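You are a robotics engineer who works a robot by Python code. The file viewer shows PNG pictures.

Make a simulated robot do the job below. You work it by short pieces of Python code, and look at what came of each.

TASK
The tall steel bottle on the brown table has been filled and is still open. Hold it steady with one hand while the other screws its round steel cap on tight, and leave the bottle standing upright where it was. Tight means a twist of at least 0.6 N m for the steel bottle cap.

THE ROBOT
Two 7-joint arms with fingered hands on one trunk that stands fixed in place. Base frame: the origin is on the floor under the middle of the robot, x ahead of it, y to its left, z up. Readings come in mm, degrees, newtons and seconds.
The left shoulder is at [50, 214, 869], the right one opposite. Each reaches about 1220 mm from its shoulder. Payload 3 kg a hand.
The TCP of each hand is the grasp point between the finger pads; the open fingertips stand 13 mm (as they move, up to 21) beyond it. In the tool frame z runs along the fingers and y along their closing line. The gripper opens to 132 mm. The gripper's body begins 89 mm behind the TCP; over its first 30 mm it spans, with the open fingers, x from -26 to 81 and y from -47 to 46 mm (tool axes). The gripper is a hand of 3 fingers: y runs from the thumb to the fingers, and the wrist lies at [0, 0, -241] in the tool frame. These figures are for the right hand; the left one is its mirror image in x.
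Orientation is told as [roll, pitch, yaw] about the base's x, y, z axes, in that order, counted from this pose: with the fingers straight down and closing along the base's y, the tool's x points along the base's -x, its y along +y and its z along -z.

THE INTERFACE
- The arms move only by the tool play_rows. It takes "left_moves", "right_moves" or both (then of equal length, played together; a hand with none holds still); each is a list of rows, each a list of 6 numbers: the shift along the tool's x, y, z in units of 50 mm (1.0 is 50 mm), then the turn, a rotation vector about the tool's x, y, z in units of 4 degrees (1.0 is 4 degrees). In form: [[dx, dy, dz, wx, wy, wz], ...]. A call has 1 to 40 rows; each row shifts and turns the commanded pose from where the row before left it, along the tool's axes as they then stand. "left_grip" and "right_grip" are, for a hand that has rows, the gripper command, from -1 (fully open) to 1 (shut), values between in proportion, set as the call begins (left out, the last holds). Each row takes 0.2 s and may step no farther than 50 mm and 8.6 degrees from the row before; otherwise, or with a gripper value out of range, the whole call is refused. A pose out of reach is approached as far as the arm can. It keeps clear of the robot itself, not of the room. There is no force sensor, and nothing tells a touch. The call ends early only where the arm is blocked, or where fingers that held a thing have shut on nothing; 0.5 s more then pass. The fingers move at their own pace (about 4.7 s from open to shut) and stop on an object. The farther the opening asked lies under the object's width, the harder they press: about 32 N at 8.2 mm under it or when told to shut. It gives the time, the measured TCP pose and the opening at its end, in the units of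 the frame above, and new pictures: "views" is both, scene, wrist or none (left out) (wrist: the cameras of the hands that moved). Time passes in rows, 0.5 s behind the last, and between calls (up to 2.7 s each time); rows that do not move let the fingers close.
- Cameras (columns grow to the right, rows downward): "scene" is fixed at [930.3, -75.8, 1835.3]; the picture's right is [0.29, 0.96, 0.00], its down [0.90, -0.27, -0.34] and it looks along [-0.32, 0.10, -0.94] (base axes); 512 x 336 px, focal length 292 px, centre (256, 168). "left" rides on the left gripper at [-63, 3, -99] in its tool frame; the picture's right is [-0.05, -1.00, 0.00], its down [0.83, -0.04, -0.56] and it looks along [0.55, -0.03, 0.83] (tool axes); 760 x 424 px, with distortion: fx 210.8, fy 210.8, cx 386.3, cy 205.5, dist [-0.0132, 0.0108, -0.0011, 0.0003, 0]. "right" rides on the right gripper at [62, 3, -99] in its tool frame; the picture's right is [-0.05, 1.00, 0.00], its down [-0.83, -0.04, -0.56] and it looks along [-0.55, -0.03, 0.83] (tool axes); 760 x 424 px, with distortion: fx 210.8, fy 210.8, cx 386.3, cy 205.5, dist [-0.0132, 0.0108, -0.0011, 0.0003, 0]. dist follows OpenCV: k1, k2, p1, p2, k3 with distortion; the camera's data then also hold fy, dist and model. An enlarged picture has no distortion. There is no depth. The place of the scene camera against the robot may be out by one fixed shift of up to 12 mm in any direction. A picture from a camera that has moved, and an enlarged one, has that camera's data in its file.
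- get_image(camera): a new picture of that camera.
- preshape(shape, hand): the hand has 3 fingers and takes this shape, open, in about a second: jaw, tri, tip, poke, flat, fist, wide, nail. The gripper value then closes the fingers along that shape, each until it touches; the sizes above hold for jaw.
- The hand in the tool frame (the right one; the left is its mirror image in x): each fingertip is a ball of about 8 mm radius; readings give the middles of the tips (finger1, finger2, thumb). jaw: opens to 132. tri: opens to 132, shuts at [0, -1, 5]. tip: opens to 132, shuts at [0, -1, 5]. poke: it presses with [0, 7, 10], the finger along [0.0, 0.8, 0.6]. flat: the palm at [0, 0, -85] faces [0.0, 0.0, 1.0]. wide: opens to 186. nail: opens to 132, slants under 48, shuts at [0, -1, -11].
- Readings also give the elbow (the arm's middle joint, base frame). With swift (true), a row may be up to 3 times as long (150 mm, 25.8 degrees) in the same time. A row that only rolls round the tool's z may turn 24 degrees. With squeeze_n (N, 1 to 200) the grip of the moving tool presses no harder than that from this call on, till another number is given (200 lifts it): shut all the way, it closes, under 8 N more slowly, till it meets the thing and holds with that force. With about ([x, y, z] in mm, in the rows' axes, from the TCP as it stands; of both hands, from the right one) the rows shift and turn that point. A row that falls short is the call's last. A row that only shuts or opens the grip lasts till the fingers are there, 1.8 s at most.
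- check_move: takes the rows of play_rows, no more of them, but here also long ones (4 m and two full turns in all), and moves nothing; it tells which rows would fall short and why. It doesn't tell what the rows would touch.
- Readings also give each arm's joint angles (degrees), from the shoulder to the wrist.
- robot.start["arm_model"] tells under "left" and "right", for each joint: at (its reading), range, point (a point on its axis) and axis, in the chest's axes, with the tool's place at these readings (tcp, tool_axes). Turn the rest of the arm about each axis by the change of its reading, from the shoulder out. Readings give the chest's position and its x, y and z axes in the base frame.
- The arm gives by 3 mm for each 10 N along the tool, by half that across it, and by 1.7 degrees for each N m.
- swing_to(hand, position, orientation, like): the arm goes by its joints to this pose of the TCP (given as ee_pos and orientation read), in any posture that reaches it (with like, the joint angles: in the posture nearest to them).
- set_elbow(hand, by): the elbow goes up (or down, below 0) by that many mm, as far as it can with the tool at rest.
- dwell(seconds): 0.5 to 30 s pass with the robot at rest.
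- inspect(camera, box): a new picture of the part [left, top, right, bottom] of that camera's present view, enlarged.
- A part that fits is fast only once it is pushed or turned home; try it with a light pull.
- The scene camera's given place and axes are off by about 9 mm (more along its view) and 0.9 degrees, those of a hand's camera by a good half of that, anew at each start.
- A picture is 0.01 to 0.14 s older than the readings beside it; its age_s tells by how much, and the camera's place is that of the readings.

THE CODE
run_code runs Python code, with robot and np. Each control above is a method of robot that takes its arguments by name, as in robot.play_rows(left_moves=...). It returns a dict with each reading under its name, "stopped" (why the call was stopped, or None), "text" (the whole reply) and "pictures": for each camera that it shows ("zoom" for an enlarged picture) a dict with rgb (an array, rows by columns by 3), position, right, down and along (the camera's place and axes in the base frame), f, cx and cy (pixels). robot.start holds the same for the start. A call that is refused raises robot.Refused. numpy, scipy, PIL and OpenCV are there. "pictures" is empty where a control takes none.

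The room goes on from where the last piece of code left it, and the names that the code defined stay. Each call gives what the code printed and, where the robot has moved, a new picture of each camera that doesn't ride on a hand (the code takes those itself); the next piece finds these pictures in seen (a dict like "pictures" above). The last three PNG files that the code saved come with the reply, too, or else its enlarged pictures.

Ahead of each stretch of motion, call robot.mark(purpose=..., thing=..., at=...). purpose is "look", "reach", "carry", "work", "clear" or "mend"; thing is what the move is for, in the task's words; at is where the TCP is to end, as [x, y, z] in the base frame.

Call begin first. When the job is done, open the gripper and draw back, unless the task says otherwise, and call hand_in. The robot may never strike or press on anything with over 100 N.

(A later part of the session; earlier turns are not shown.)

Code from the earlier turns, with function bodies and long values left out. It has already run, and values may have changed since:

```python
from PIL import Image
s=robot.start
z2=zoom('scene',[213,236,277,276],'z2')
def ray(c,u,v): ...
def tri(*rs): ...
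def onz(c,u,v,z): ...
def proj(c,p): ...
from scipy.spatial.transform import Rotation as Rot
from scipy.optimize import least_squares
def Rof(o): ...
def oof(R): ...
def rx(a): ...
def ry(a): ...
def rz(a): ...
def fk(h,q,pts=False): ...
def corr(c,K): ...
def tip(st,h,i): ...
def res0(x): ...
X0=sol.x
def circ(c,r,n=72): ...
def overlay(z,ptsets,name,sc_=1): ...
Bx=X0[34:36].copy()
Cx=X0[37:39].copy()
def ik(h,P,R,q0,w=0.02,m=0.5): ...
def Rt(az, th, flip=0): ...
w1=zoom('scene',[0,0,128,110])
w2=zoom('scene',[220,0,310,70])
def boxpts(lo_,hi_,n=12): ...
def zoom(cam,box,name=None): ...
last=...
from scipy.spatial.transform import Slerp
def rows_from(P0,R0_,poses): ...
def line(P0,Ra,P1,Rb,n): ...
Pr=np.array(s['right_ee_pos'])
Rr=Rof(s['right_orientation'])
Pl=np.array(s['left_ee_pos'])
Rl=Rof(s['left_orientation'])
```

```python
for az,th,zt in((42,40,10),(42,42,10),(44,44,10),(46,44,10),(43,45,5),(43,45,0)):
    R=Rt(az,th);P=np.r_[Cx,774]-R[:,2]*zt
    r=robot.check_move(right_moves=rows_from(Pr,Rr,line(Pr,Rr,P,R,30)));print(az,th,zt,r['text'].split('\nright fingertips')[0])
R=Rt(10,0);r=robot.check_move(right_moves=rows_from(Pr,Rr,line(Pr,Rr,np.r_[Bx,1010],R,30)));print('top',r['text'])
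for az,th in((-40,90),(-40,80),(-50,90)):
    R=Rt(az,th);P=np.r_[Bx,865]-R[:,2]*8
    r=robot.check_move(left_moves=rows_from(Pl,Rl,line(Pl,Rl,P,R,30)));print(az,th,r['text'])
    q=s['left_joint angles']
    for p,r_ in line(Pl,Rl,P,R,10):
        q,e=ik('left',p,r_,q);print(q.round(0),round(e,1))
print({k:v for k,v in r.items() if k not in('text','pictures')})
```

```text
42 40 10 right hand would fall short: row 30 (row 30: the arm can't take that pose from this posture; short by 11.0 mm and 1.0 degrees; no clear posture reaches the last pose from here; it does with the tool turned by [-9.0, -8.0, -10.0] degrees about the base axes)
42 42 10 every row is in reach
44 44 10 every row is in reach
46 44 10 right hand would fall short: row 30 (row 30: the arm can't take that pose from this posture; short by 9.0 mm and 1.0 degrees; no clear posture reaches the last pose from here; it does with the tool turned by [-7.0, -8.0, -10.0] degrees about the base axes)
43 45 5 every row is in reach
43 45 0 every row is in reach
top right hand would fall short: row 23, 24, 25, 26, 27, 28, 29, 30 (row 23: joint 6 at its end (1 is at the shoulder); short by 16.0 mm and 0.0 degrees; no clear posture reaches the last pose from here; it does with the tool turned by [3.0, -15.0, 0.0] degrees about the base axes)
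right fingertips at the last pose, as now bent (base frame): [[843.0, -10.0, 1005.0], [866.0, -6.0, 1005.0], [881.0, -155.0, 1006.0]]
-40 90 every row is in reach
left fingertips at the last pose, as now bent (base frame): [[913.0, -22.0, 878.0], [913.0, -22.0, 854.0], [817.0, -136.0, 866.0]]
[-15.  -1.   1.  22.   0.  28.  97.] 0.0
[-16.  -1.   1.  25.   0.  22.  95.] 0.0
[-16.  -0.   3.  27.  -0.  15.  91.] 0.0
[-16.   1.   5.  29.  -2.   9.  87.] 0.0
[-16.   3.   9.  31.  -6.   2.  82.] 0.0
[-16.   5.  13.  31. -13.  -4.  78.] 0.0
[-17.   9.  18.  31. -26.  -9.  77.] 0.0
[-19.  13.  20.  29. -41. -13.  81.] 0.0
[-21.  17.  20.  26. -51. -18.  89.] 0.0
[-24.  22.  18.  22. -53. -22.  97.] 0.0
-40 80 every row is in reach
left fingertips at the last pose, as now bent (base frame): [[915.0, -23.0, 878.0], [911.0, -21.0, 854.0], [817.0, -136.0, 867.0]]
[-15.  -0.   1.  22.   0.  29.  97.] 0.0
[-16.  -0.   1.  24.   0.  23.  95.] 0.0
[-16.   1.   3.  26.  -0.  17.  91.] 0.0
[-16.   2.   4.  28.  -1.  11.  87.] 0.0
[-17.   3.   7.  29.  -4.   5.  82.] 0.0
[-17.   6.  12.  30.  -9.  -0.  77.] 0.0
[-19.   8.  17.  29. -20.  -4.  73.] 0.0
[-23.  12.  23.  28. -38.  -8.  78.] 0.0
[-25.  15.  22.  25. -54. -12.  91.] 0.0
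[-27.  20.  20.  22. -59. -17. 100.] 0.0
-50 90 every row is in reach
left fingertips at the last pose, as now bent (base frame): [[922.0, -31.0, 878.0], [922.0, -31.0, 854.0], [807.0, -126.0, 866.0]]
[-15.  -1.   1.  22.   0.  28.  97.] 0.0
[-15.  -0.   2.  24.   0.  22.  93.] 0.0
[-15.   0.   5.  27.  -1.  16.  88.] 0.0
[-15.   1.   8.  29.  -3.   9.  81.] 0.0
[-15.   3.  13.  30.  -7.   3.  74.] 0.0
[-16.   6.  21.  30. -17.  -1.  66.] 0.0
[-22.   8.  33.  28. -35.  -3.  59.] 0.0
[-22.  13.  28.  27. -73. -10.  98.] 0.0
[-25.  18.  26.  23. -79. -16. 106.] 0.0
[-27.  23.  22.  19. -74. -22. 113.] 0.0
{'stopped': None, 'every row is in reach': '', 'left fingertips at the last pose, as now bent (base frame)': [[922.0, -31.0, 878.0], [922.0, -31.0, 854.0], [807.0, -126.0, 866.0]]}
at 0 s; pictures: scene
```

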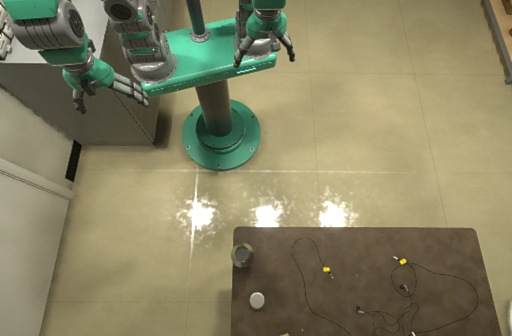

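```python
TZ=756.
def hand_spheres(h,w):
    m=1 if h=='right' else -1;S=[]
    for x,sg in((12,1),(-12,1),(0,-1)):
        y=w/2+8
        for t in np.linspace(0,1,8):
            S.append([x,sg*(y*(1-t)+30*t+10*np.sin(np.pi*t)),10-100*t,9+3*t])
    for z in(-100,-120):
        for y in(-20,0,20):S.append([0,y,z,29])
    S+=[[m*62,3,-105,20],[m*45,0,-110,15],[-m*45,0,-108,15],[0,0,-150,31],[0,0,-175,38],[0,0,-200,48]]
    return np.array(S,float)
def body(h,q,w):
    P,R,pts=fk(h,q,True);S=hand_spheres(h,w)
    a=np.c_[P+S[:,:3]@R.T,S[:,3]]
    pp=pts[:-1];pp=np.vstack([pp,(pp[1:]+pp[:-1])/2])
    return np.vstack([a,np.c_[pp,np.full(len(pp),55.)]])
def clr_bottle(S):
    zs=np.arange(756,1005,4.);rs=np.interp(zs,[756,945,980,1005],[34.3,34.3,20.5,20.5])
    d=np.linalg.norm(S[:,:2]-Bx,axis=1)
    return (np.hypot(np.maximum(d[:,None]-rs,0),S[:,2:3]-zs).min(1)-S[:,3]).min()
def clr_two(A,B):return (np.linalg.norm(A[:,None,:3]-B[None,:,:3],axis=2)-A[:,3:4]-B[None,:,3]).min()
def bez(ps,t):
    ps=[np.array(p,float) for p in ps]
    while len(ps)>1:ps=[a*(1-t)+b*t for a,b in zip(ps,ps[1:])]
    return ps[0]
def ease(n,ramp=0.25):
    t=(np.arange(n)+.5)/n;v=np.minimum(1,np.minimum(t,1-t)/ramp);c=np.cumsum(v);return c/c[-1]
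def curve(ps,Ra,Rb,n,ramp=0.25):
    tt=np.linspace(0,1,200);pp=np.array([bez(ps,t) for t in tt]);l=np.r_[0,np.cumsum(np.linalg.norm(np.diff(pp,axis=0),axis=1)+1e-9)];l/=l[-1]
    sl=Slerp([0,1],Rot.from_matrix([Ra,Rb]))
    return [(bez(ps,np.interp(u,l,tt)),sl(min(u,1)).as_matrix()) for u in ease(n,ramp)]
def u(az):return np.array([np.cos(np.radians(az)),np.sin(np.radians(az)),0])
UP=np.array([0,0,1.])
RG=Rt(43,45);PG=np.r_[Cx,774]-RG[:,2]*10
Ppre=PG-60*u(43)+22*u(-47)+45*UP
RLg=Rt(-25,90);PLg=np.r_[Bx,865]-RLg[:,2]*8;PLpre=PLg-90*u(-25)
n=22
pr=curve([Pr,[800,-300,1050],Ppre],Rr,RG,n);pl=curve([Pl,[620,45,950],PLpre],Rl,RLg,n)
qr=s['right_joint angles'];ql=s['left_joint angles']
for i,((p,r_),(p2,r2)) in enumerate(zip(pr,pl)):
    qr,e=ik('right',p,r_,qr);ql,e2=ik('left',p2,r2,ql);A=body('right',qr,max(72,132-i*5));B=body('left',ql,132)
    print(i,p.round(0),round(e,1),round(e2,1),round(clr_bottle(A)),round(clr_bottle(B)),round(clr_two(A,B)))
qlg,_=ik('left',PLg,RLg,ql);B=body('left',qlg,68)
for p,r_ in curve([Ppre,PG-25*u(43)+20*UP,PG],RG,RG,6):
    qr,e=ik('right',p,r_,qr);A=body('right',qr,72);print(qr.round(0),round(e,1),round(clr_bottle(A)),round(clr_two(A,B)))
q=np.array([-9,15,0,10,0,20,-90])
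for az in(10,30,50,68,40,10,-20,-40,-52):
    R=Rt(az,45);q,e=ik('right',np.r_[Bx,995]-R[:,2]*10,R,q);print(az,q.round(0),round(e,1),round(clr_two(body('right',q,70),B)))
r=robot.check_move(left_moves=rows_from(Pl,Rl,pl+line(PLpre,RLg,PLg,RLg,4)),right_moves=rows_from(Pr,Rr,pr+line(Ppre,RG,PG,RG,4)));print(r['text'])
print(np.linalg.norm(np.array(rows_from(Pr,Rr,pr))[:,:3],axis=1).max(),np.linalg.norm(np.array(rows_from(Pl,Rl,pl))[:,3:],axis=1).max())
```

```text
0 [ 458. -278. 1216.] 0.0 0.0 431 478 232
1 [ 468. -279. 1211.] 0.0 0.0 422 471 234
2 [ 485. -279. 1203.] 0.0 0.0 406 459 236
3 [ 509. -280. 1191.] 0.0 0.0 384 441 237
4 [ 538. -281. 1175.] 0.0 0.0 356 420 237
5 [ 574. -280. 1155.] 0.0 0.0 321 393 237
6 [ 610. -278. 1134.] 0.0 0.0 286 367 236
7 [ 645. -275. 1113.] 0.0 0.0 251 342 234
8 [ 680. -270. 1091.] 0.0 0.0 217 317 232
9 [ 714. -265. 1068.] 0.0 0.0 183 292 229
10 [ 747. -257. 1044.] 0.0 0.0 151 265 224
11 [ 779. -249. 1020.] 0.0 0.0 122 239 218
12 [ 810. -238.  995.] 0.0 0.0 96 214 211
13 [ 840. -226.  970.] 0.0 1.1 67 189 200
14 [ 869. -213.  943.] 0.0 0.4 44 167 189
15 [ 897. -198.  917.] 0.0 0.0 31 144 177
16 [ 923. -182.  889.] 0.0 0.0 25 121 164
17 [ 943. -168.  867.] 0.0 0.0 23 103 154
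18 [ 959. -156.  849.] 0.0 0.0 24 89 146
19 [ 969. -147.  836.] 0.0 0.0 24 79 137
20 [ 975. -141.  829.] 0.0 0.0 25 74 132
21 [ 977. -140.  826.] 0.0 0.0 25 72 130
[  -2.   27.    5.    5.   41.   18. -159.] 0.0 24 43
[  -2.   27.    5.    5.   41.   18. -158.] 0.0 19 39
[  -2.   28.    4.    4.   40.   18. -156.] 0.0 17 34
[  -2.   29.    4.    3.   39.   18. -153.] 0.0 14 33
[  -2.   31.    3.    0.   38.   19. -149.] 0.0 13 38
[  -1.   32.    2.   -1.   37.   20. -147.] 0.0 13 40
10 [-10.  13.   1.  20.  -0.   6. -92.] 0.0 73
30 [ -17.   13.   13.   17.   11.   10. -135.] 0.0 66
50 [ -15.   16.   14.   13.   24.   19. -161.] 0.0 62
68 [  -7.   21.   10.    6.   36.   28. -171.] 0.0 64
40 [  -8.   15.    8.   16.   30.   14. -154.] 0.0 64
10 [   1.   13.   -9.   19.   28.    7. -107.] 0.0 73
-20 [  7.  14. -21.  14.  -7.  14. -35.] 0.0 67
-40 [ -0.  18. -17.   9. -25.  23. -13.] 0.0 49
-52 [ -9.  22. -11.   4. -35.  29.  -9.] 0.0 27
every row is in reach
left fingertips at the last pose, as now bent (base frame): [[896.0, -13.0, 877.0], [896.0, -13.0, 853.0], [832.0, -147.0, 865.0]]
right fingertips at the last pose, as now bent (base frame): [[952.0, -32.0, 769.0], [964.0, -20.0, 786.0], [1059.0, -135.0, 778.0]]
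0.8247050766649533 1.3865186163325411
at 0 s; pictures: scene
```

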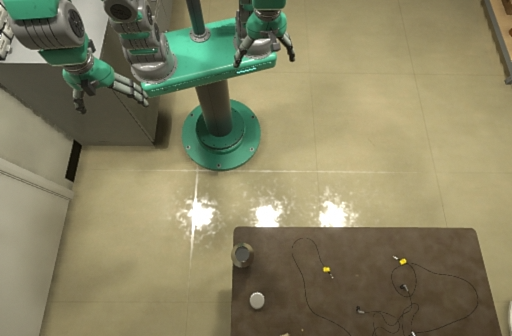

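```python
AZL=-36
RLg=Rt(AZL,90);PLg=np.r_[Bx,865]-RLg[:,2]*8;PLpre=PLg-90*u(AZL)
Ppre=PG-55*u(43)+28*u(-47)+45*UP
pr=curve([Pr,[830,-310,1040],Ppre],Rr,RG,n);pl=curve([Pl,[620,70,950],PLpre],Rl,RLg,n)
qr=s['right_joint angles'];ql=s['left_joint angles'];cl=[]
for i,((p,r_),(p2,r2)) in enumerate(zip(pr,pl)):
    qr,e=ik('right',p,r_,qr);ql,e2=ik('left',p2,r2,ql);A=body('right',qr,max(74,132-i*5));B=body('left',ql,132)
    cl.append([clr_bottle(A),clr_bottle(B),clr_two(A,B)])
print(np.min(cl,0))
CMD={'left':(Pl,Rl),'right':(Pr,Rr)};LOG=[]
def gv(w):return float(1-2*w/132)
def show(r):
    for h in('left','right'):
        P=np.array(r[h+'_ee_pos']);R=Rof(r[h+'_orientation'])
        print(h,P,r[h+'_orientation'],'dP',(P-CMD[h][0]).round(1),'dR',np.degrees(Rot.from_matrix(R@CMD[h][1].T).as_rotvec()).round(2),'w',r[h+'_grip_width'],'\n   q',r[h+'_joint angles'],'tips',r[h+'_fingertips'])
    print('t',r['time_s'],'stopped',r['stopped'])
def play(left=None,right=None,**kw):
    global last
    a={}
    if left:a['left_moves']=rows_from(*CMD['left'],left)
    if right:a['right_moves']=rows_from(*CMD['right'],right)
    r=robot.play_rows(**a,**kw)
    if left:CMD['left']=left[-1]
    if right:CMD['right']=right[-1]
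    last=r;LOG.append(r);show(r)
    if r['stopped']:print(r['text'])
    for k,v in r['pictures'].items():
        v['h']=k
        if k!='scene':Image.fromarray(v['rgb']).save(k+'.png')
    return r
c=robot.check_move(left_moves=rows_from(Pl,Rl,pl+line(PLpre,RLg,PLg,RLg,4)),right_moves=rows_from(Pr,Rr,pr+line(Ppre,RG,PG,RG,4)));print(c['text'])
if 'every row is in reach' in c['text'] and np.min(cl)>25:
    robot.mark(purpose='reach',thing='steel cap (right hand) and steel bottle (left hand)',at=[float(v) for v in PG])
    r1=play(pl,pr,left_grip=gv(108),right_grip=gv(74),views='wrist')
```

```text
[ 30.67  71.68 150.03]
every row is in reach
left fingertips at the last pose, as now bent (base frame): [[908.0, -19.0, 877.0], [908.0, -19.0, 853.0], [820.0, -139.0, 865.0]]
right fingertips at the last pose, as now bent (base frame): [[952.0, -32.0, 769.0], [964.0, -20.0, 786.0], [1059.0, -135.0, 778.0]]
left [787.6 -21.2 864.4] [5.3, -89.7, -41.5] dP [-1.4  2.2 -0.6] dR [ 0.2   0.23 -0.2 ] w 108.0 
   q [-11.9, 19.6, 14.6, 29.0, -49.2, -25.7, 81.9] tips [[-12.9, 61.4, 5.6], [12.0, 62.2, 5.9], [0.2, -63.3, 3.8]]
right [ 984.2 -138.9  825.9] [0.1, -45.0, 42.9] dP [-0.9  1.6 -0.2] dR [ 0.05  0.05 -0.03] w 73.2 
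   q [-12.6, 28.7, 13.0, 1.9, 39.3, 21.2, -157.6] tips [[12.0, 44.5, 4.6], [-12.4, 43.9, 4.4], [-0.4, -46.0, 4.7]]
t 4.8 stopped None
at 5 s; pictures: scene, right.png, left.png
```

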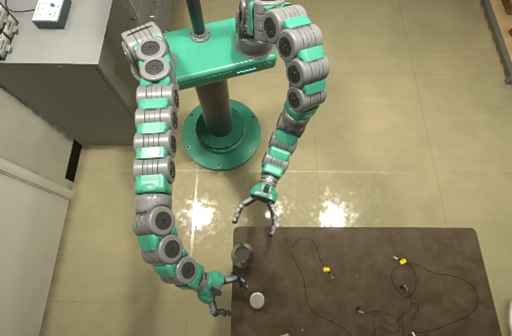

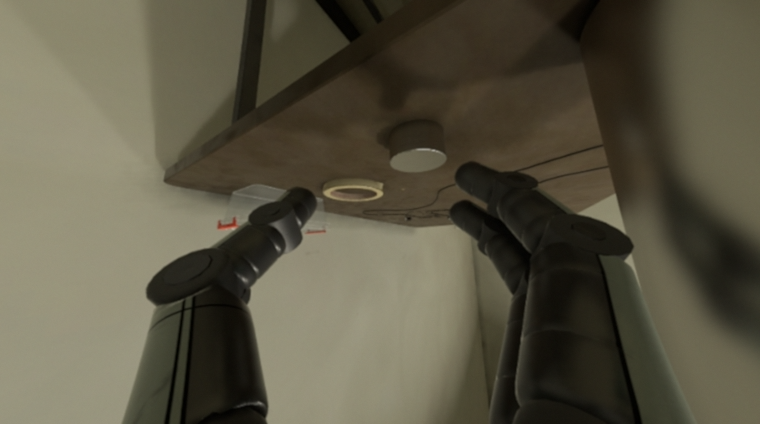

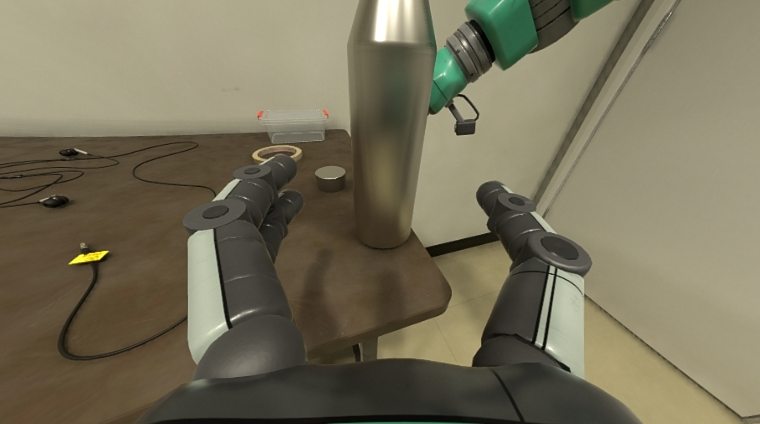

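```python
c1=zoom('right',[355,110,481,180]);c2=zoom('left',[270,145,396,215]);c3=zoom('left',[320,195,446,265]);c4=zoom('left',[330,0,456,70])
model=[circ([*Bx,756],34.3),circ([*Bx,945],34.3),circ([*Bx,980],20.5),circ([*Bx,1004.3],20.5),circ([*Cx,781],23.5),circ([*Cx,756],23.5)]
def mosaic(ims,name,cols=2):
    H=max(i.shape[0] for i in ims);W=max(i.shape[1] for i in ims);rows=(len(ims)+cols-1)//cols
    M=np.zeros((H*rows,W*cols,3),np.uint8)
    for k,i in enumerate(ims):M[k//cols*H:k//cols*H+i.shape[0],k%cols*W:k%cols*W+i.shape[1]]=i
    Image.fromarray(M).save(name+'.png');print(name,'tile',W,H)
mosaic([overlay(c,model,None) for c in(c1,c2,c3,c4)],'m1')
c5=zoom('scene',[215,195,300,251]);c6=zoom('scene',[195,268,280,324])
tips=np.array([tip(r1,h,i) for h in('left','right') for i in range(3)])
mosaic([overlay(c,[tips],None) for c in(c5,c6)],'m2')
c7=zoom('right',[270,135,510,268]);c8=zoom('left',[255,115,525,265])
mosaic([overlay(c7,[tips[3:]],None),overlay(c8,[tips[:3]],None)],'m3')
```

```text
m1 tile 760 422
m2 tile 512 336
m3 tile 760 422
at 5 s; pictures: m1.png, m2.png, m3.png
```

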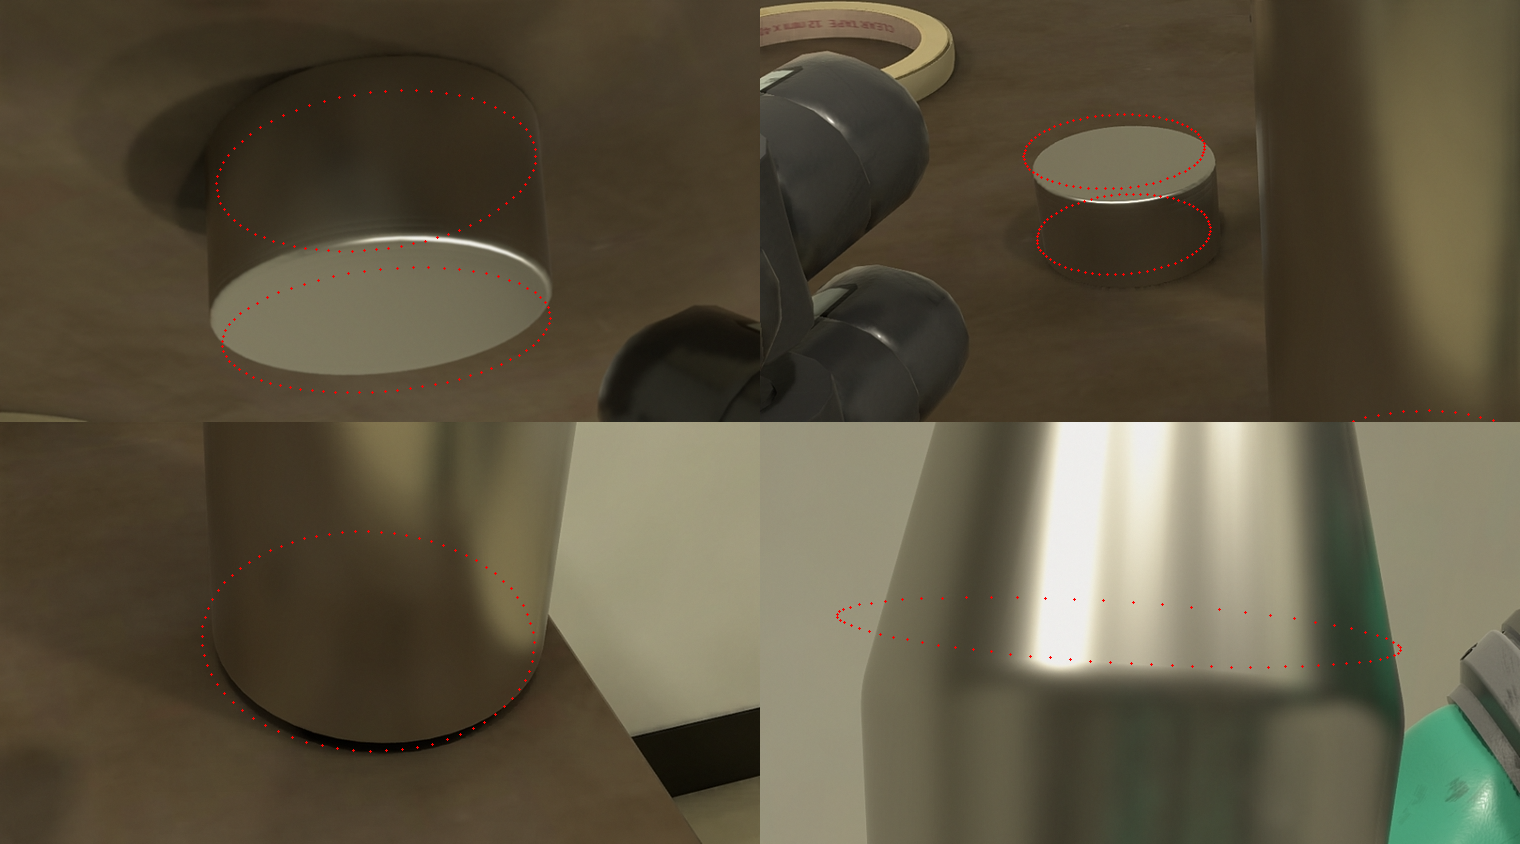

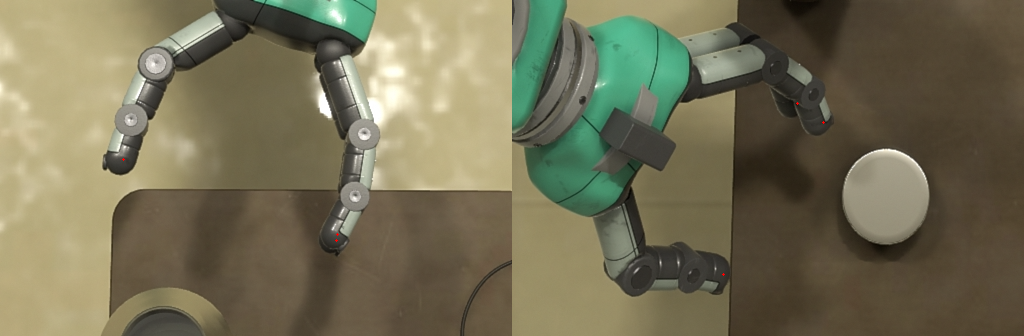

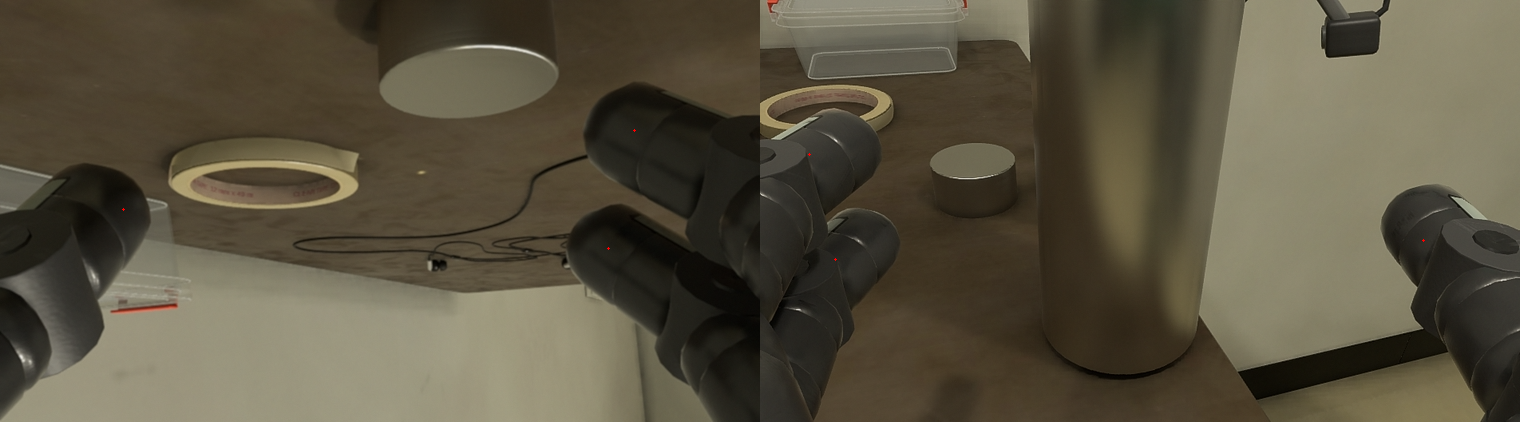

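```python
for c in(c1,c7):c['stop']='r1'
for c in(c2,c3,c4,c8):c['stop']='l1'
def d_circ(c,uv,cen,r,R=np.eye(3)):
    pp=proj(c,np.array(cen)+circ([0,0,0],r,180)@R.T);cc=pp.mean(0);out=[]
    a=pp;b=np.roll(pp,-1,0);ab=b-a
    for p in np.array(uv,float):
        t=np.clip(((p-a)*ab).sum(1)/(ab*ab).sum(1),0,1);q=a+ab*t[:,None];d=np.linalg.norm(p-q,axis=1);i=d.argmin()
        out.append(d[i]*np.sign((p-q[i])@(q[i]-cc)))
    return np.array(out)
def d_cyl(c,uv,xy,r):
    out=[]
    for p in uv:
        o,d=ray(c,*p);nn=np.cross(d,UP);nn/=np.linalg.norm(nn);out.append(abs((np.r_[xy,0]-o)@nn)-r)
    return np.array(out)
def d_ball(c,uv,cen,r):
    return np.array([np.linalg.norm(np.cross(cen-ray(c,*p)[0],ray(c,*p)[1]))-r for p in uv])
def res1(x,v=False):
    K={'scene':x[:6],'left':x[6:12],'right':x[12:18]}
    r=[res0(x)];tz=x[25];M=x[34:37];C=x[37:40];rcap,rb,rtip,zs=x[40:44]
    off={'r1':x[44:50],'l1':x[50:56]};r+=[x[44:47]/.6,x[47:50]/.12,x[50:53]/.6,x[53:56]/.12,[(rtip-8)/.4]]
    def cam(c):return corr(corr(c,K),{c['h']:off[c['stop']]})
    r.append(d_circ(cam(c1),[(211,320),(552,293),(345,375),(420,238),(260,361),(500,342)],C,rcap)/2)
    r.append(d_circ(cam(c1),[(400,55),(300,69),(500,75)],[C[0],C[1],tz],rcap)/2.5)
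    r.append(d_circ(cam(c2),[(274,168),(455,159),(375,126),(355,202)],C,rcap)/1.5)
    r.append(d_circ(cam(c2),[(370,287)],[C[0],C[1],tz],rcap)/2)
    r.append(d_cyl(cam(c3),[(204,5),(212,190),(576,2),(548,195)],M[:2],rb)/.4)
    r.append(d_cyl(cam(c4),[(102,278),(107,418),(644,296),(628,420)],M[:2],rb)/.3)
    r.append(d_circ(cam(c4),[(300,256),(450,260)],[M[0],M[1],zs],rb)/10)
    r.append(d_circ(corr(z2,K),[(143,160),(330,162),(236,63.5)],[M[0],M[1],zs],rb)/1.5)
    for c,h,obs in((c7,'right',[[(584,130),(592,105),(620,86),(590,160)],[(566,245),(578,220),(605,207),(572,272)],[(150,205),(143,185),(120,169)]]),(c8,'left',[[(121,158),(113,130),(85,112)],[(139,245),(130,220),(105,209)],[(621,222),(630,197),(655,186)]])):
        for i in range(3):r.append(d_ball(corr(c,K),obs[i],tip(r1,h,i),rtip)/1.0)
    for c,uv,p in((c5,(120,160),tip(r1,'left',2)),(c5,(335,236),tip(r1,'left',0)),(c6,(205,273),tip(r1,'right',2)),(c6,(304,120),tip(r1,'right',1))):r.append((proj(corr(c,K),p)-uv)/3)
    if v:
        for a in r:print(np.array(a).round(1))
    return np.concatenate(r)
sol=least_squares(res1,np.r_[X0,23.8,34,8,938,np.zeros(12)]);X1=sol.x;res1(X1,True)
sd=np.sqrt(np.diag(np.linalg.inv(sol.jac.T@sol.jac)))
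print(X1[:18].reshape(3,6),X1[25],X1[34:37],X1[37:40],X1[40:44],sep='\n');print(sd[25],sd[34:44])
K={'scene':X1[:6],'left':X1[6:12],'right':X1[12:18]}
```

```text
[ 0.1 -1.2 -0.1  0.3  1.7  0.1 -0.8  1.2 -2.1 -0.3  0.4  1.   0.7 -0.5  1.8  0.5 -0.4 -1.5 -0.4  0.5  0.1 -0.1 -0.5 -0.7 -0.8 -0.1 -0.2  0.6  0.3
  0.3 -0.3 -0.3  0.5 -0.5  0.   0.7  0.2  0.2 -0.3 -0.5 -0.3  0.  -0.3  0.4  0.1 -0.6  0.4 -0.1  0.3  0.3 -0.2  0.1  0.4 -0.  -0.1  0.1 -0.2  0.
  0.1 -0.2 -0.1  0.2  1.   1.7 -0.9 -0.  -0.  -0.9  0.1  0.5 -0.2 -0.8  0.2  0.5 -0.7  0.3 -0.3 -0.6 -0.3 -0.3 -0.1  0.2]
[ 0.3 -0.1  0. ]
[0.  0.2 0.1]
[-0.7 -0.4  0.1]
[ 0.5 -0.5 -0.1]
[0.5]
[ 0.2  0.3  0.8 -0.3 -0.5 -0.6]
[-0.4  0.6 -0.1]
[-0.2 -0.1 -0.1  0.2]
[-0.1]
[-0.1  0.2  0.   0.1]
[-0.3  0.3 -0.3  0.6]
[-0.2  0.3]
[-0.3 -0.7 -0.1]
[ 0.1  0.3 -0.2  0.3]
[-0.3  0.2  0.5 -0.7]
[-0.9 -0.4 -0. ]
[ 0.4 -0.6 -1.4]
[0.4 0.8 0.3]
[0.2 1.2 1. ]
[ 0.3 -0.2]
[-0.1 -0.6]
[0.7 0.2]
[1.2 0.6]
[[ 0.9  -9.39 -1.72  0.21  1.16  0.1 ]
 [-2.93  4.17 -7.49 -0.11  0.17  0.42]
 [ 2.45 -1.86  6.3   0.22 -0.14 -0.6 ]]
750.473486483941
[ 868.17  -79.76 1000.77]
[1012.51  -75.86  776.24]
[ 24.19  34.86   8.2  940.2 ]
0.9358329039805169 [0.6  0.56 1.14 0.77 0.68 0.83 0.2  0.2  0.3  0.99]
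at 5 s; pictures: none, as the robot has not moved
```

```python
Bx=X1[34:36].copy();Cx=X1[37:39].copy();TZ=750.3;BZ=1000.5
def clr_bottle(S):
    zs=np.arange(750,1002,4.);rs=np.interp(zs,[750,940,976,1001],[35,35,21,21])
    d=np.linalg.norm(S[:,:2]-Bx,axis=1)
    return (np.hypot(np.maximum(d[:,None]-rs,0),S[:,2:3]-zs).min(1)-S[:,3]).min()
def clr_cap(S,c,top):
    return (np.hypot(np.maximum(np.linalg.norm(S[:,:2]-c,axis=1)-24.2,0),np.maximum(np.maximum(S[:,2]-top,top-26-S[:,2]),0))-S[:,3]).min()
for h in('left','right'):
    print('fk',fk(h,r1[h+'_joint angles'])[0].round(1))
    CMD[h]=(np.array(r1[h+'_ee_pos']),CMD[h][1])
PG=np.r_[Cx,768.0]-RG@[0,-0.5,4.6];PLg=np.r_[Bx,864.4]-RLg@[0,-0.7,3.5]
n=8
pr=curve([CMD['right'][0],PG-24*u(43)+24*UP,PG-10*u(43)+10*UP,PG],RG,RG,n,.4);pl=curve([CMD['left'][0],PLg],RLg,RLg,n,.4)
qr=r1['right_joint angles'];ql=r1['left_joint angles'];cl=[]
for (p,r_),(p2,r2) in zip(pr,pl):
    qr,e=ik('right',p,r_,qr);ql,e2=ik('left',p2,r2,ql);A=body('right',qr,73);B=body('left',ql,108)
    cl.append([clr_bottle(A),clr_bottle(B),clr_two(A,B),clr_cap(A,Cx,776.2)])
print(np.array(cl).round(0))
c=robot.check_move(left_moves=rows_from(*CMD['left'],pl),right_moves=rows_from(*CMD['right'],pr));print(c['text'])
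if 'every row is in reach' in c['text'] and np.min(cl)>7:
    robot.mark(purpose='reach',thing='steel cap (right hand) and steel bottle (left hand)',at=[float(v) for v in PG])
    r2=play(pl,pr,views='wrist')
    d1=zoom('right',[280,140,500,262]);d2=zoom('scene',[205,225,290,281]);d3=zoom('scene',[210,272,295,328])
    model=[circ([*Bx,940],35),circ([*Bx,BZ],21),circ([*Cx,776.2],24.2),circ([*Cx,TZ],24.2)]
    tips=np.array([tip(r2,h,i) for h in('left','right') for i in range(3)]);print(tips)
    mosaic([overlay(c,model+[tips],None) for c in(d1,d2,d3)],'m1')
```

```text
fk [786.8 -22.2 863.6]
fk [ 984.5 -139.7  826.4]
[[ 29.  62. 146.  44.]
 [ 26.  55. 133.  38.]
 [ 22.  43. 113.  29.]
 [ 19.  30.  90.  19.]
 [ 14.  21.  68.  14.]
 [ 12.  18.  50.  11.]
 [ 13.  17.  40.  11.]
 [ 13.  17.  36.  11.]]
every row is in reach
left fingertips at the last pose, as now bent (base frame): [[908.0, -33.0, 877.0], [908.0, -33.0, 853.0], [832.0, -132.0, 865.0]]
right fingertips at the last pose, as now bent (base frame): [[976.0, -51.0, 759.0], [989.0, -39.0, 776.0], [1044.0, -111.0, 768.0]]
left [865.3 -78.9 864.5] [6.2, -89.7, -42.3] dP [-0.5 -1.8  0.1] dR [ 0.2   0.22 -0.1 ] w 108.0 
   q [-22.9, 21.8, 14.8, 23.3, -43.1, -22.7, 93.5] tips [[-12.9, 61.4, 5.6], [12.0, 62.2, 5.9], [0.2, -63.3, 3.8]]
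right [1009.1  -80.5  770.8] [0.3, -45.1, 42.6] dP [-0.7 -2.8 -0.5] dR [ 0.22  0.07 -0.19] w 73.6 
   q [-2.2, 35.0, 3.0, -5.8, 35.1, 22.6, -140.4] tips [[11.7, 45.5, 5.3], [-12.4, 43.9, 4.4], [-0.4, -46.0, 4.7]]
t 7.0 stopped None
[[ 906.05  -32.63  877.41]
 [ 906.67  -32.08  852.5 ]
 [ 831.07 -132.28  864.24]
 [ 974.84  -50.15  758.94]
 [ 987.99  -40.24  776.64]
 [1043.   -111.78  767.6 ]]
m1 tile 760 422
at 7 s; pictures: scene, right.png, left.png, m1.png
```

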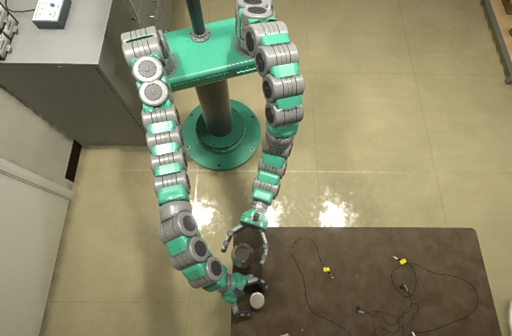

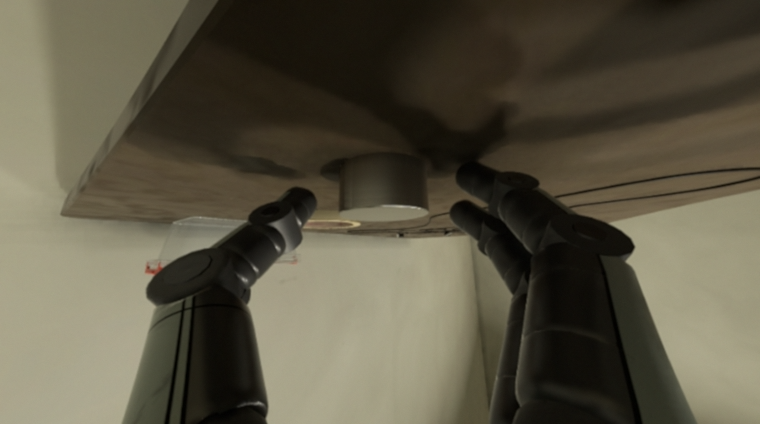

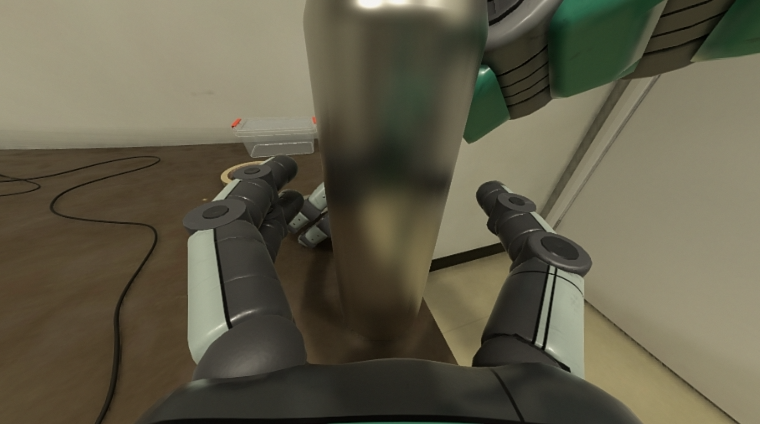

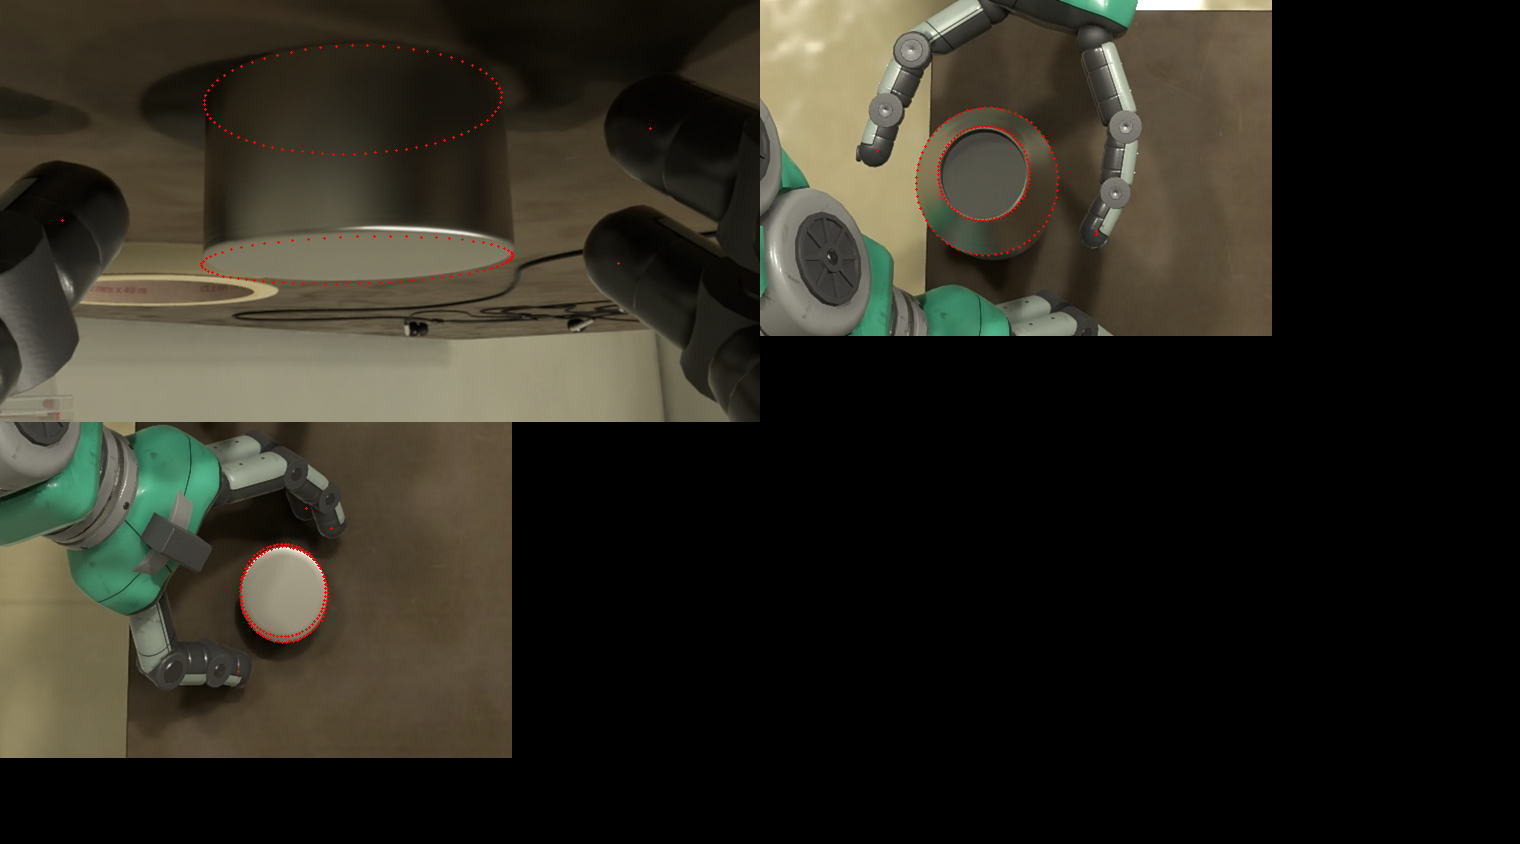

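```python
e1=zoom('left',[255,185,381,255]);e2=zoom('right',[410,125,536,195]);e3=zoom('right',[270,135,510,268])
def gam(im,g=0.6):return (255*(im/255.)**g).astype(np.uint8)
mosaic([gam(overlay(e1,[tips],None)),gam(e2['rgb']),gam(e3['rgb']),gam(c7['rgb'])],'m1')
```

```text
m1 tile 760 422
at 7 s; pictures: m1.png
```

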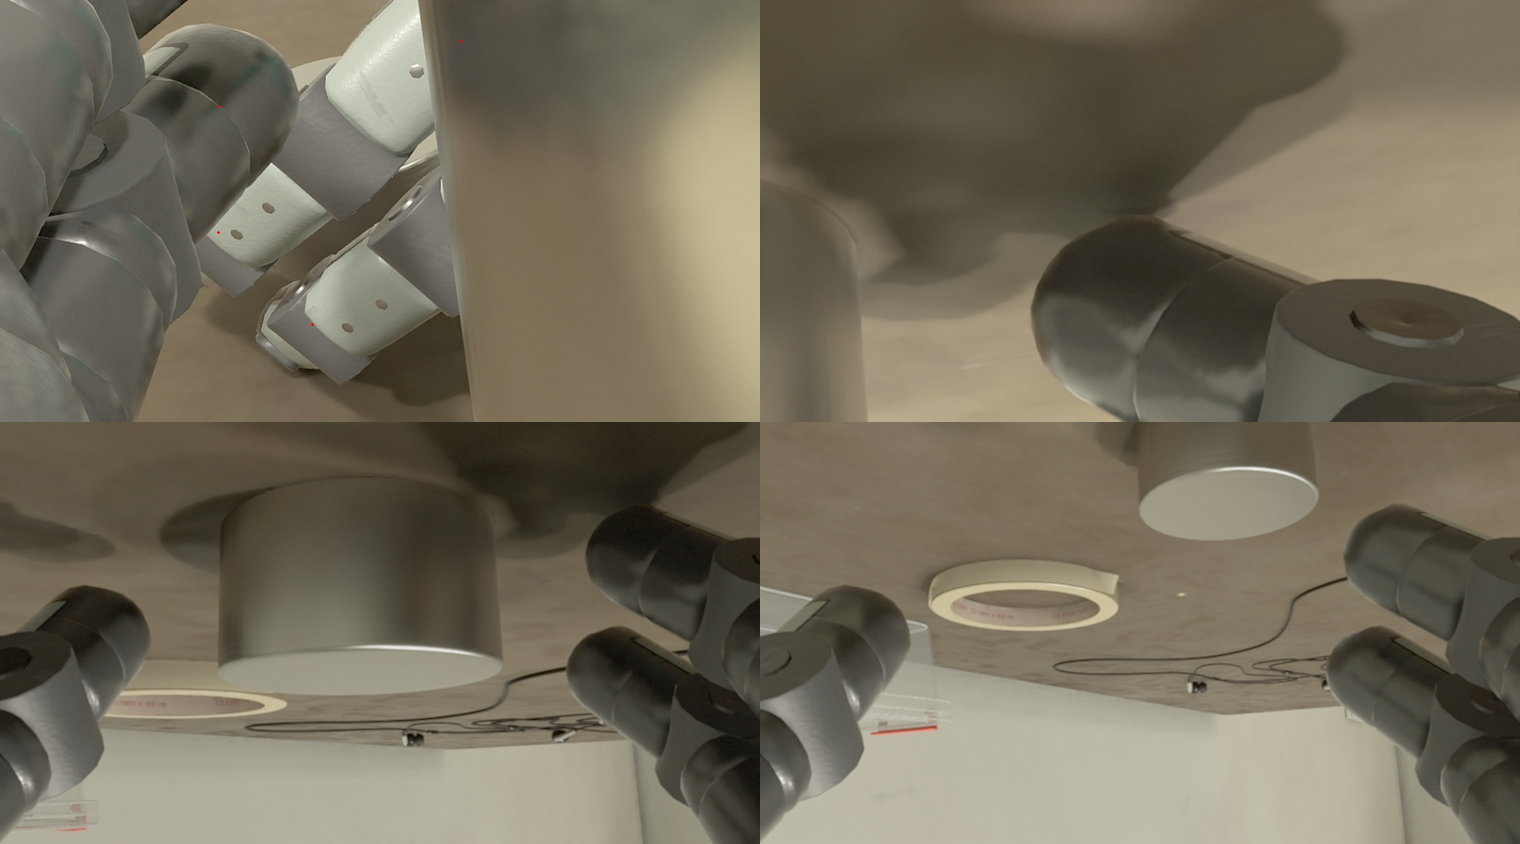

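```python
robot.mark(purpose='reach',thing='steel cap (right hand) and steel bottle (left hand)',at=[float(v) for v in PG])
pr=[(CMD['right'][0]+[0.7,2.5,0.4],RG)]*7;pl=[(CMD['left'][0]+[0.4,1.5,0],RLg)]*7
r3=play(pl,pr,left_grip=1.0,right_grip=1.0,squeeze_n=14,views='wrist')
f1=zoom('right',[280,140,500,262]);f2=zoom('scene',[205,225,290,281]);f3=zoom('scene',[210,272,295,328])
tips=np.array([tip(r3,h,i) for h in('left','right') for i in range(3)]);print(tips)
mosaic([gam(overlay(c,model+[tips],None),.7) for c in(f1,f2,f3)],'m1')
```

```text
left [865.7 -76.6 865. ] [8.9, -89.7, -45.0] dP [-0.5 -1.   0.6] dR [ 0.21  0.21 -0.1 ] w 102.5 
   q [-22.7, 21.8, 14.8, 23.3, -43.2, -22.7, 93.5] tips [[-11.6, 58.6, 5.5], [11.4, 57.1, 5.9], [-0.2, -57.2, 4.2]]
right [1008.9  -80.   770.7] [0.3, -45.3, 42.6] dP [-1.6 -4.8 -1. ] dR [ 0.36 -0.08 -0.19] w 64.1 
   q [-2.3, 35.1, 3.0, -6.0, 35.3, 22.7, -140.2] tips [[11.9, 42.6, 5.4], [-11.8, 39.6, 4.7], [0.2, -40.5, 4.2]]
t 7.6 stopped None
[[ 904.71  -32.54  876.62]
 [ 904.07  -33.9   853.62]
 [ 835.39 -125.29  865.13]
 [ 976.59  -51.8   758.6 ]
 [ 990.54  -43.05  775.93]
 [1038.5  -107.77  767.45]]
m1 tile 760 422
at 9 s; pictures: scene, right.png, left.png, m1.png
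```

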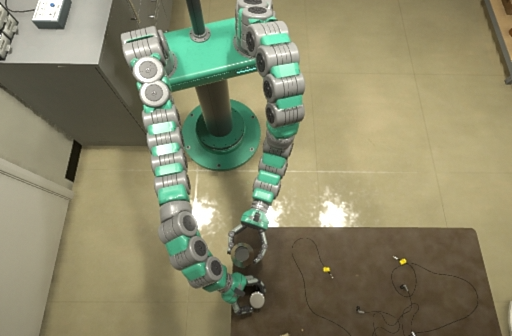

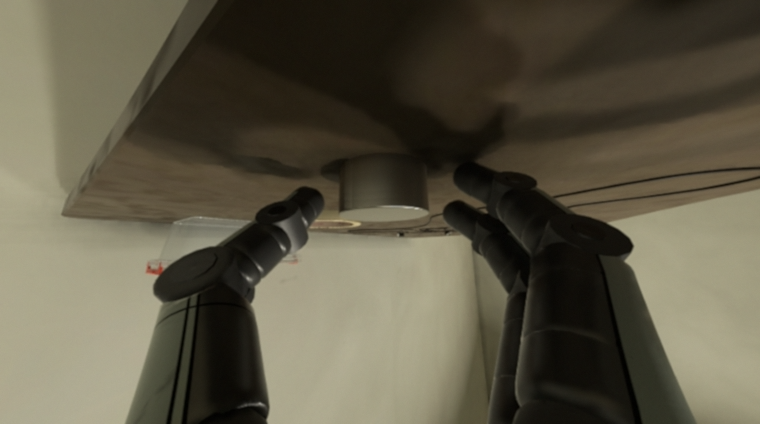

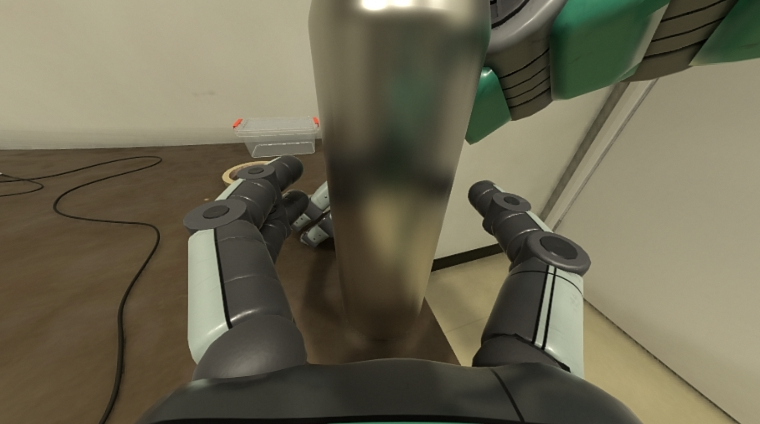

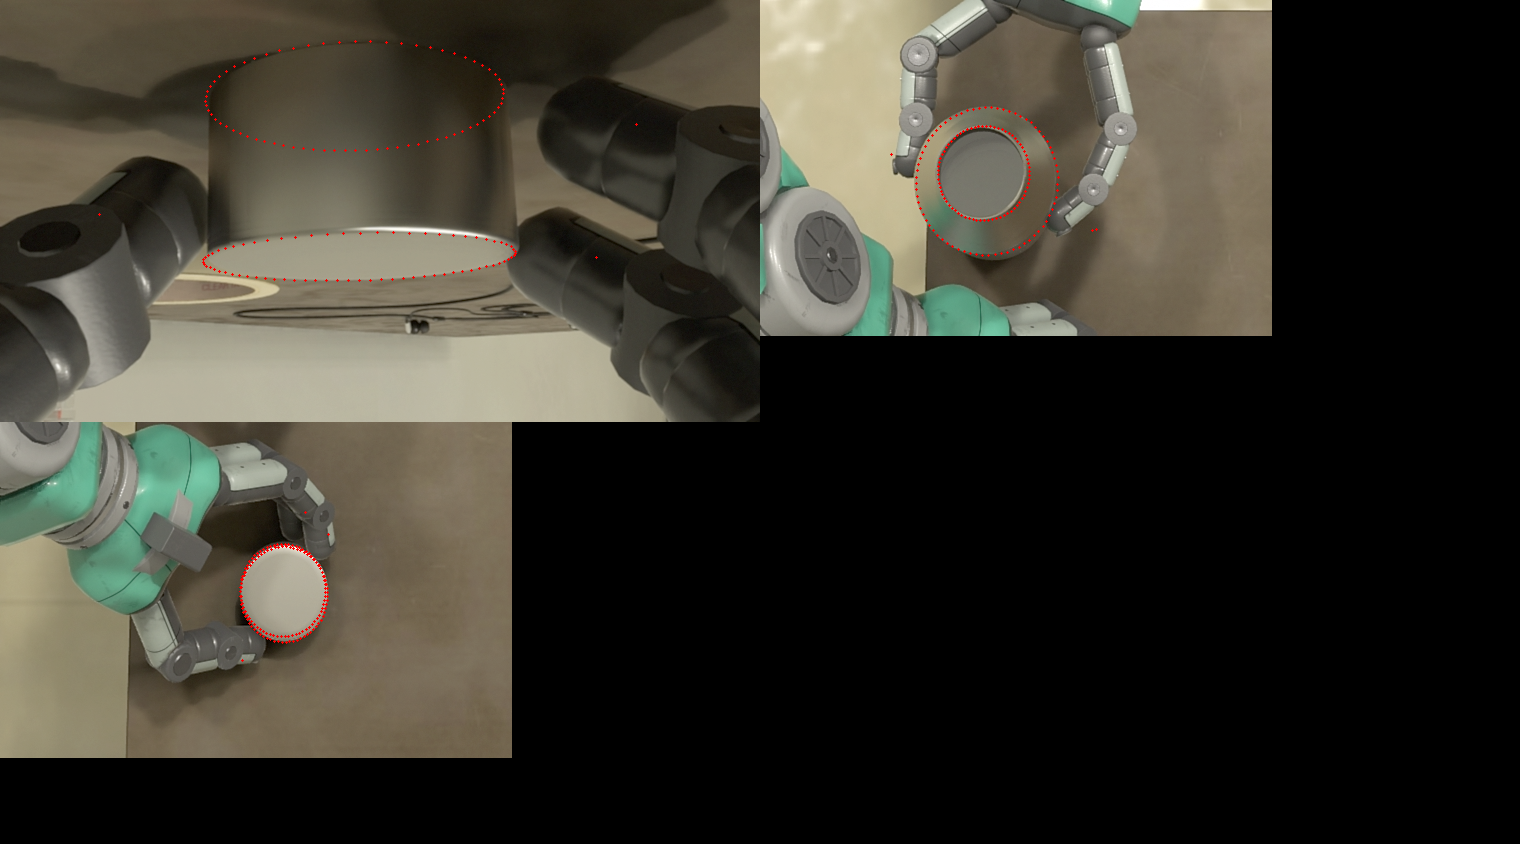

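```python
print(r3['text'])
r=robot.get_image(camera='right');print(r['text']);print([k for k in r])
f1=zoom('right',[280,140,500,262]);f3=zoom('scene',[210,272,295,328]);f4=zoom('left',[255,185,381,255]);f5=zoom('scene',[150,215,290,320])
print(f1['position'])
mosaic([gam(overlay(c,model,None),.7) for c in(f1,f4,f3,f5)],'m1')
```

```text
time_s: 7.6
left_ee_pos: [865.7, -76.6, 865.0]
left_orientation: [8.9, -89.7, -45.0]
left_grip_width: 102.5
left_shape: jaw
left_fingertips: [[-11.6, 58.6, 5.5], [11.4, 57.1, 5.9], [-0.2, -57.2, 4.2]]
left_joint angles: [-22.7, 21.8, 14.8, 23.3, -43.2, -22.7, 93.5]
left_elbow: [520.1, 156.8, 1082.8]
right_ee_pos: [1008.9, -80.0, 770.7]
right_orientation: [0.3, -45.3, 42.6]
right_grip_width: 64.1
right_shape: jaw
right_fingertips: [[11.9, 42.6, 5.4], [-11.8, 39.6, 4.7], [0.2, -40.5, 4.2]]
right_joint angles: [-2.3, 35.1, 3.0, -6.0, 35.3, 22.7, -140.2]
right_elbow: [609.0, -227.2, 969.2]
right hand out of reach, approached as far as the arm can: row 1 (row 1: the arm can't take that pose from this posture; short by 4.0 mm and 0.0 degrees)
left joints allow a turn about the tool's z of: [280.0, -70.0]
right joints allow a turn about the tool's z of: [310.0, -30.0]
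chest position: [-0.3, 0.1, 954.0]
chest axes: [[1.0, 0.0001, 0.0], [-0.0001, 1.0, 0.0], [0.0, 0.0, 1.0]]
taken
['stopped', 'text', 'taken', 'pictures']
[ 923.1 -155.5  796.3]
m1 tile 760 422
at 9 s; pictures: m1.png
```

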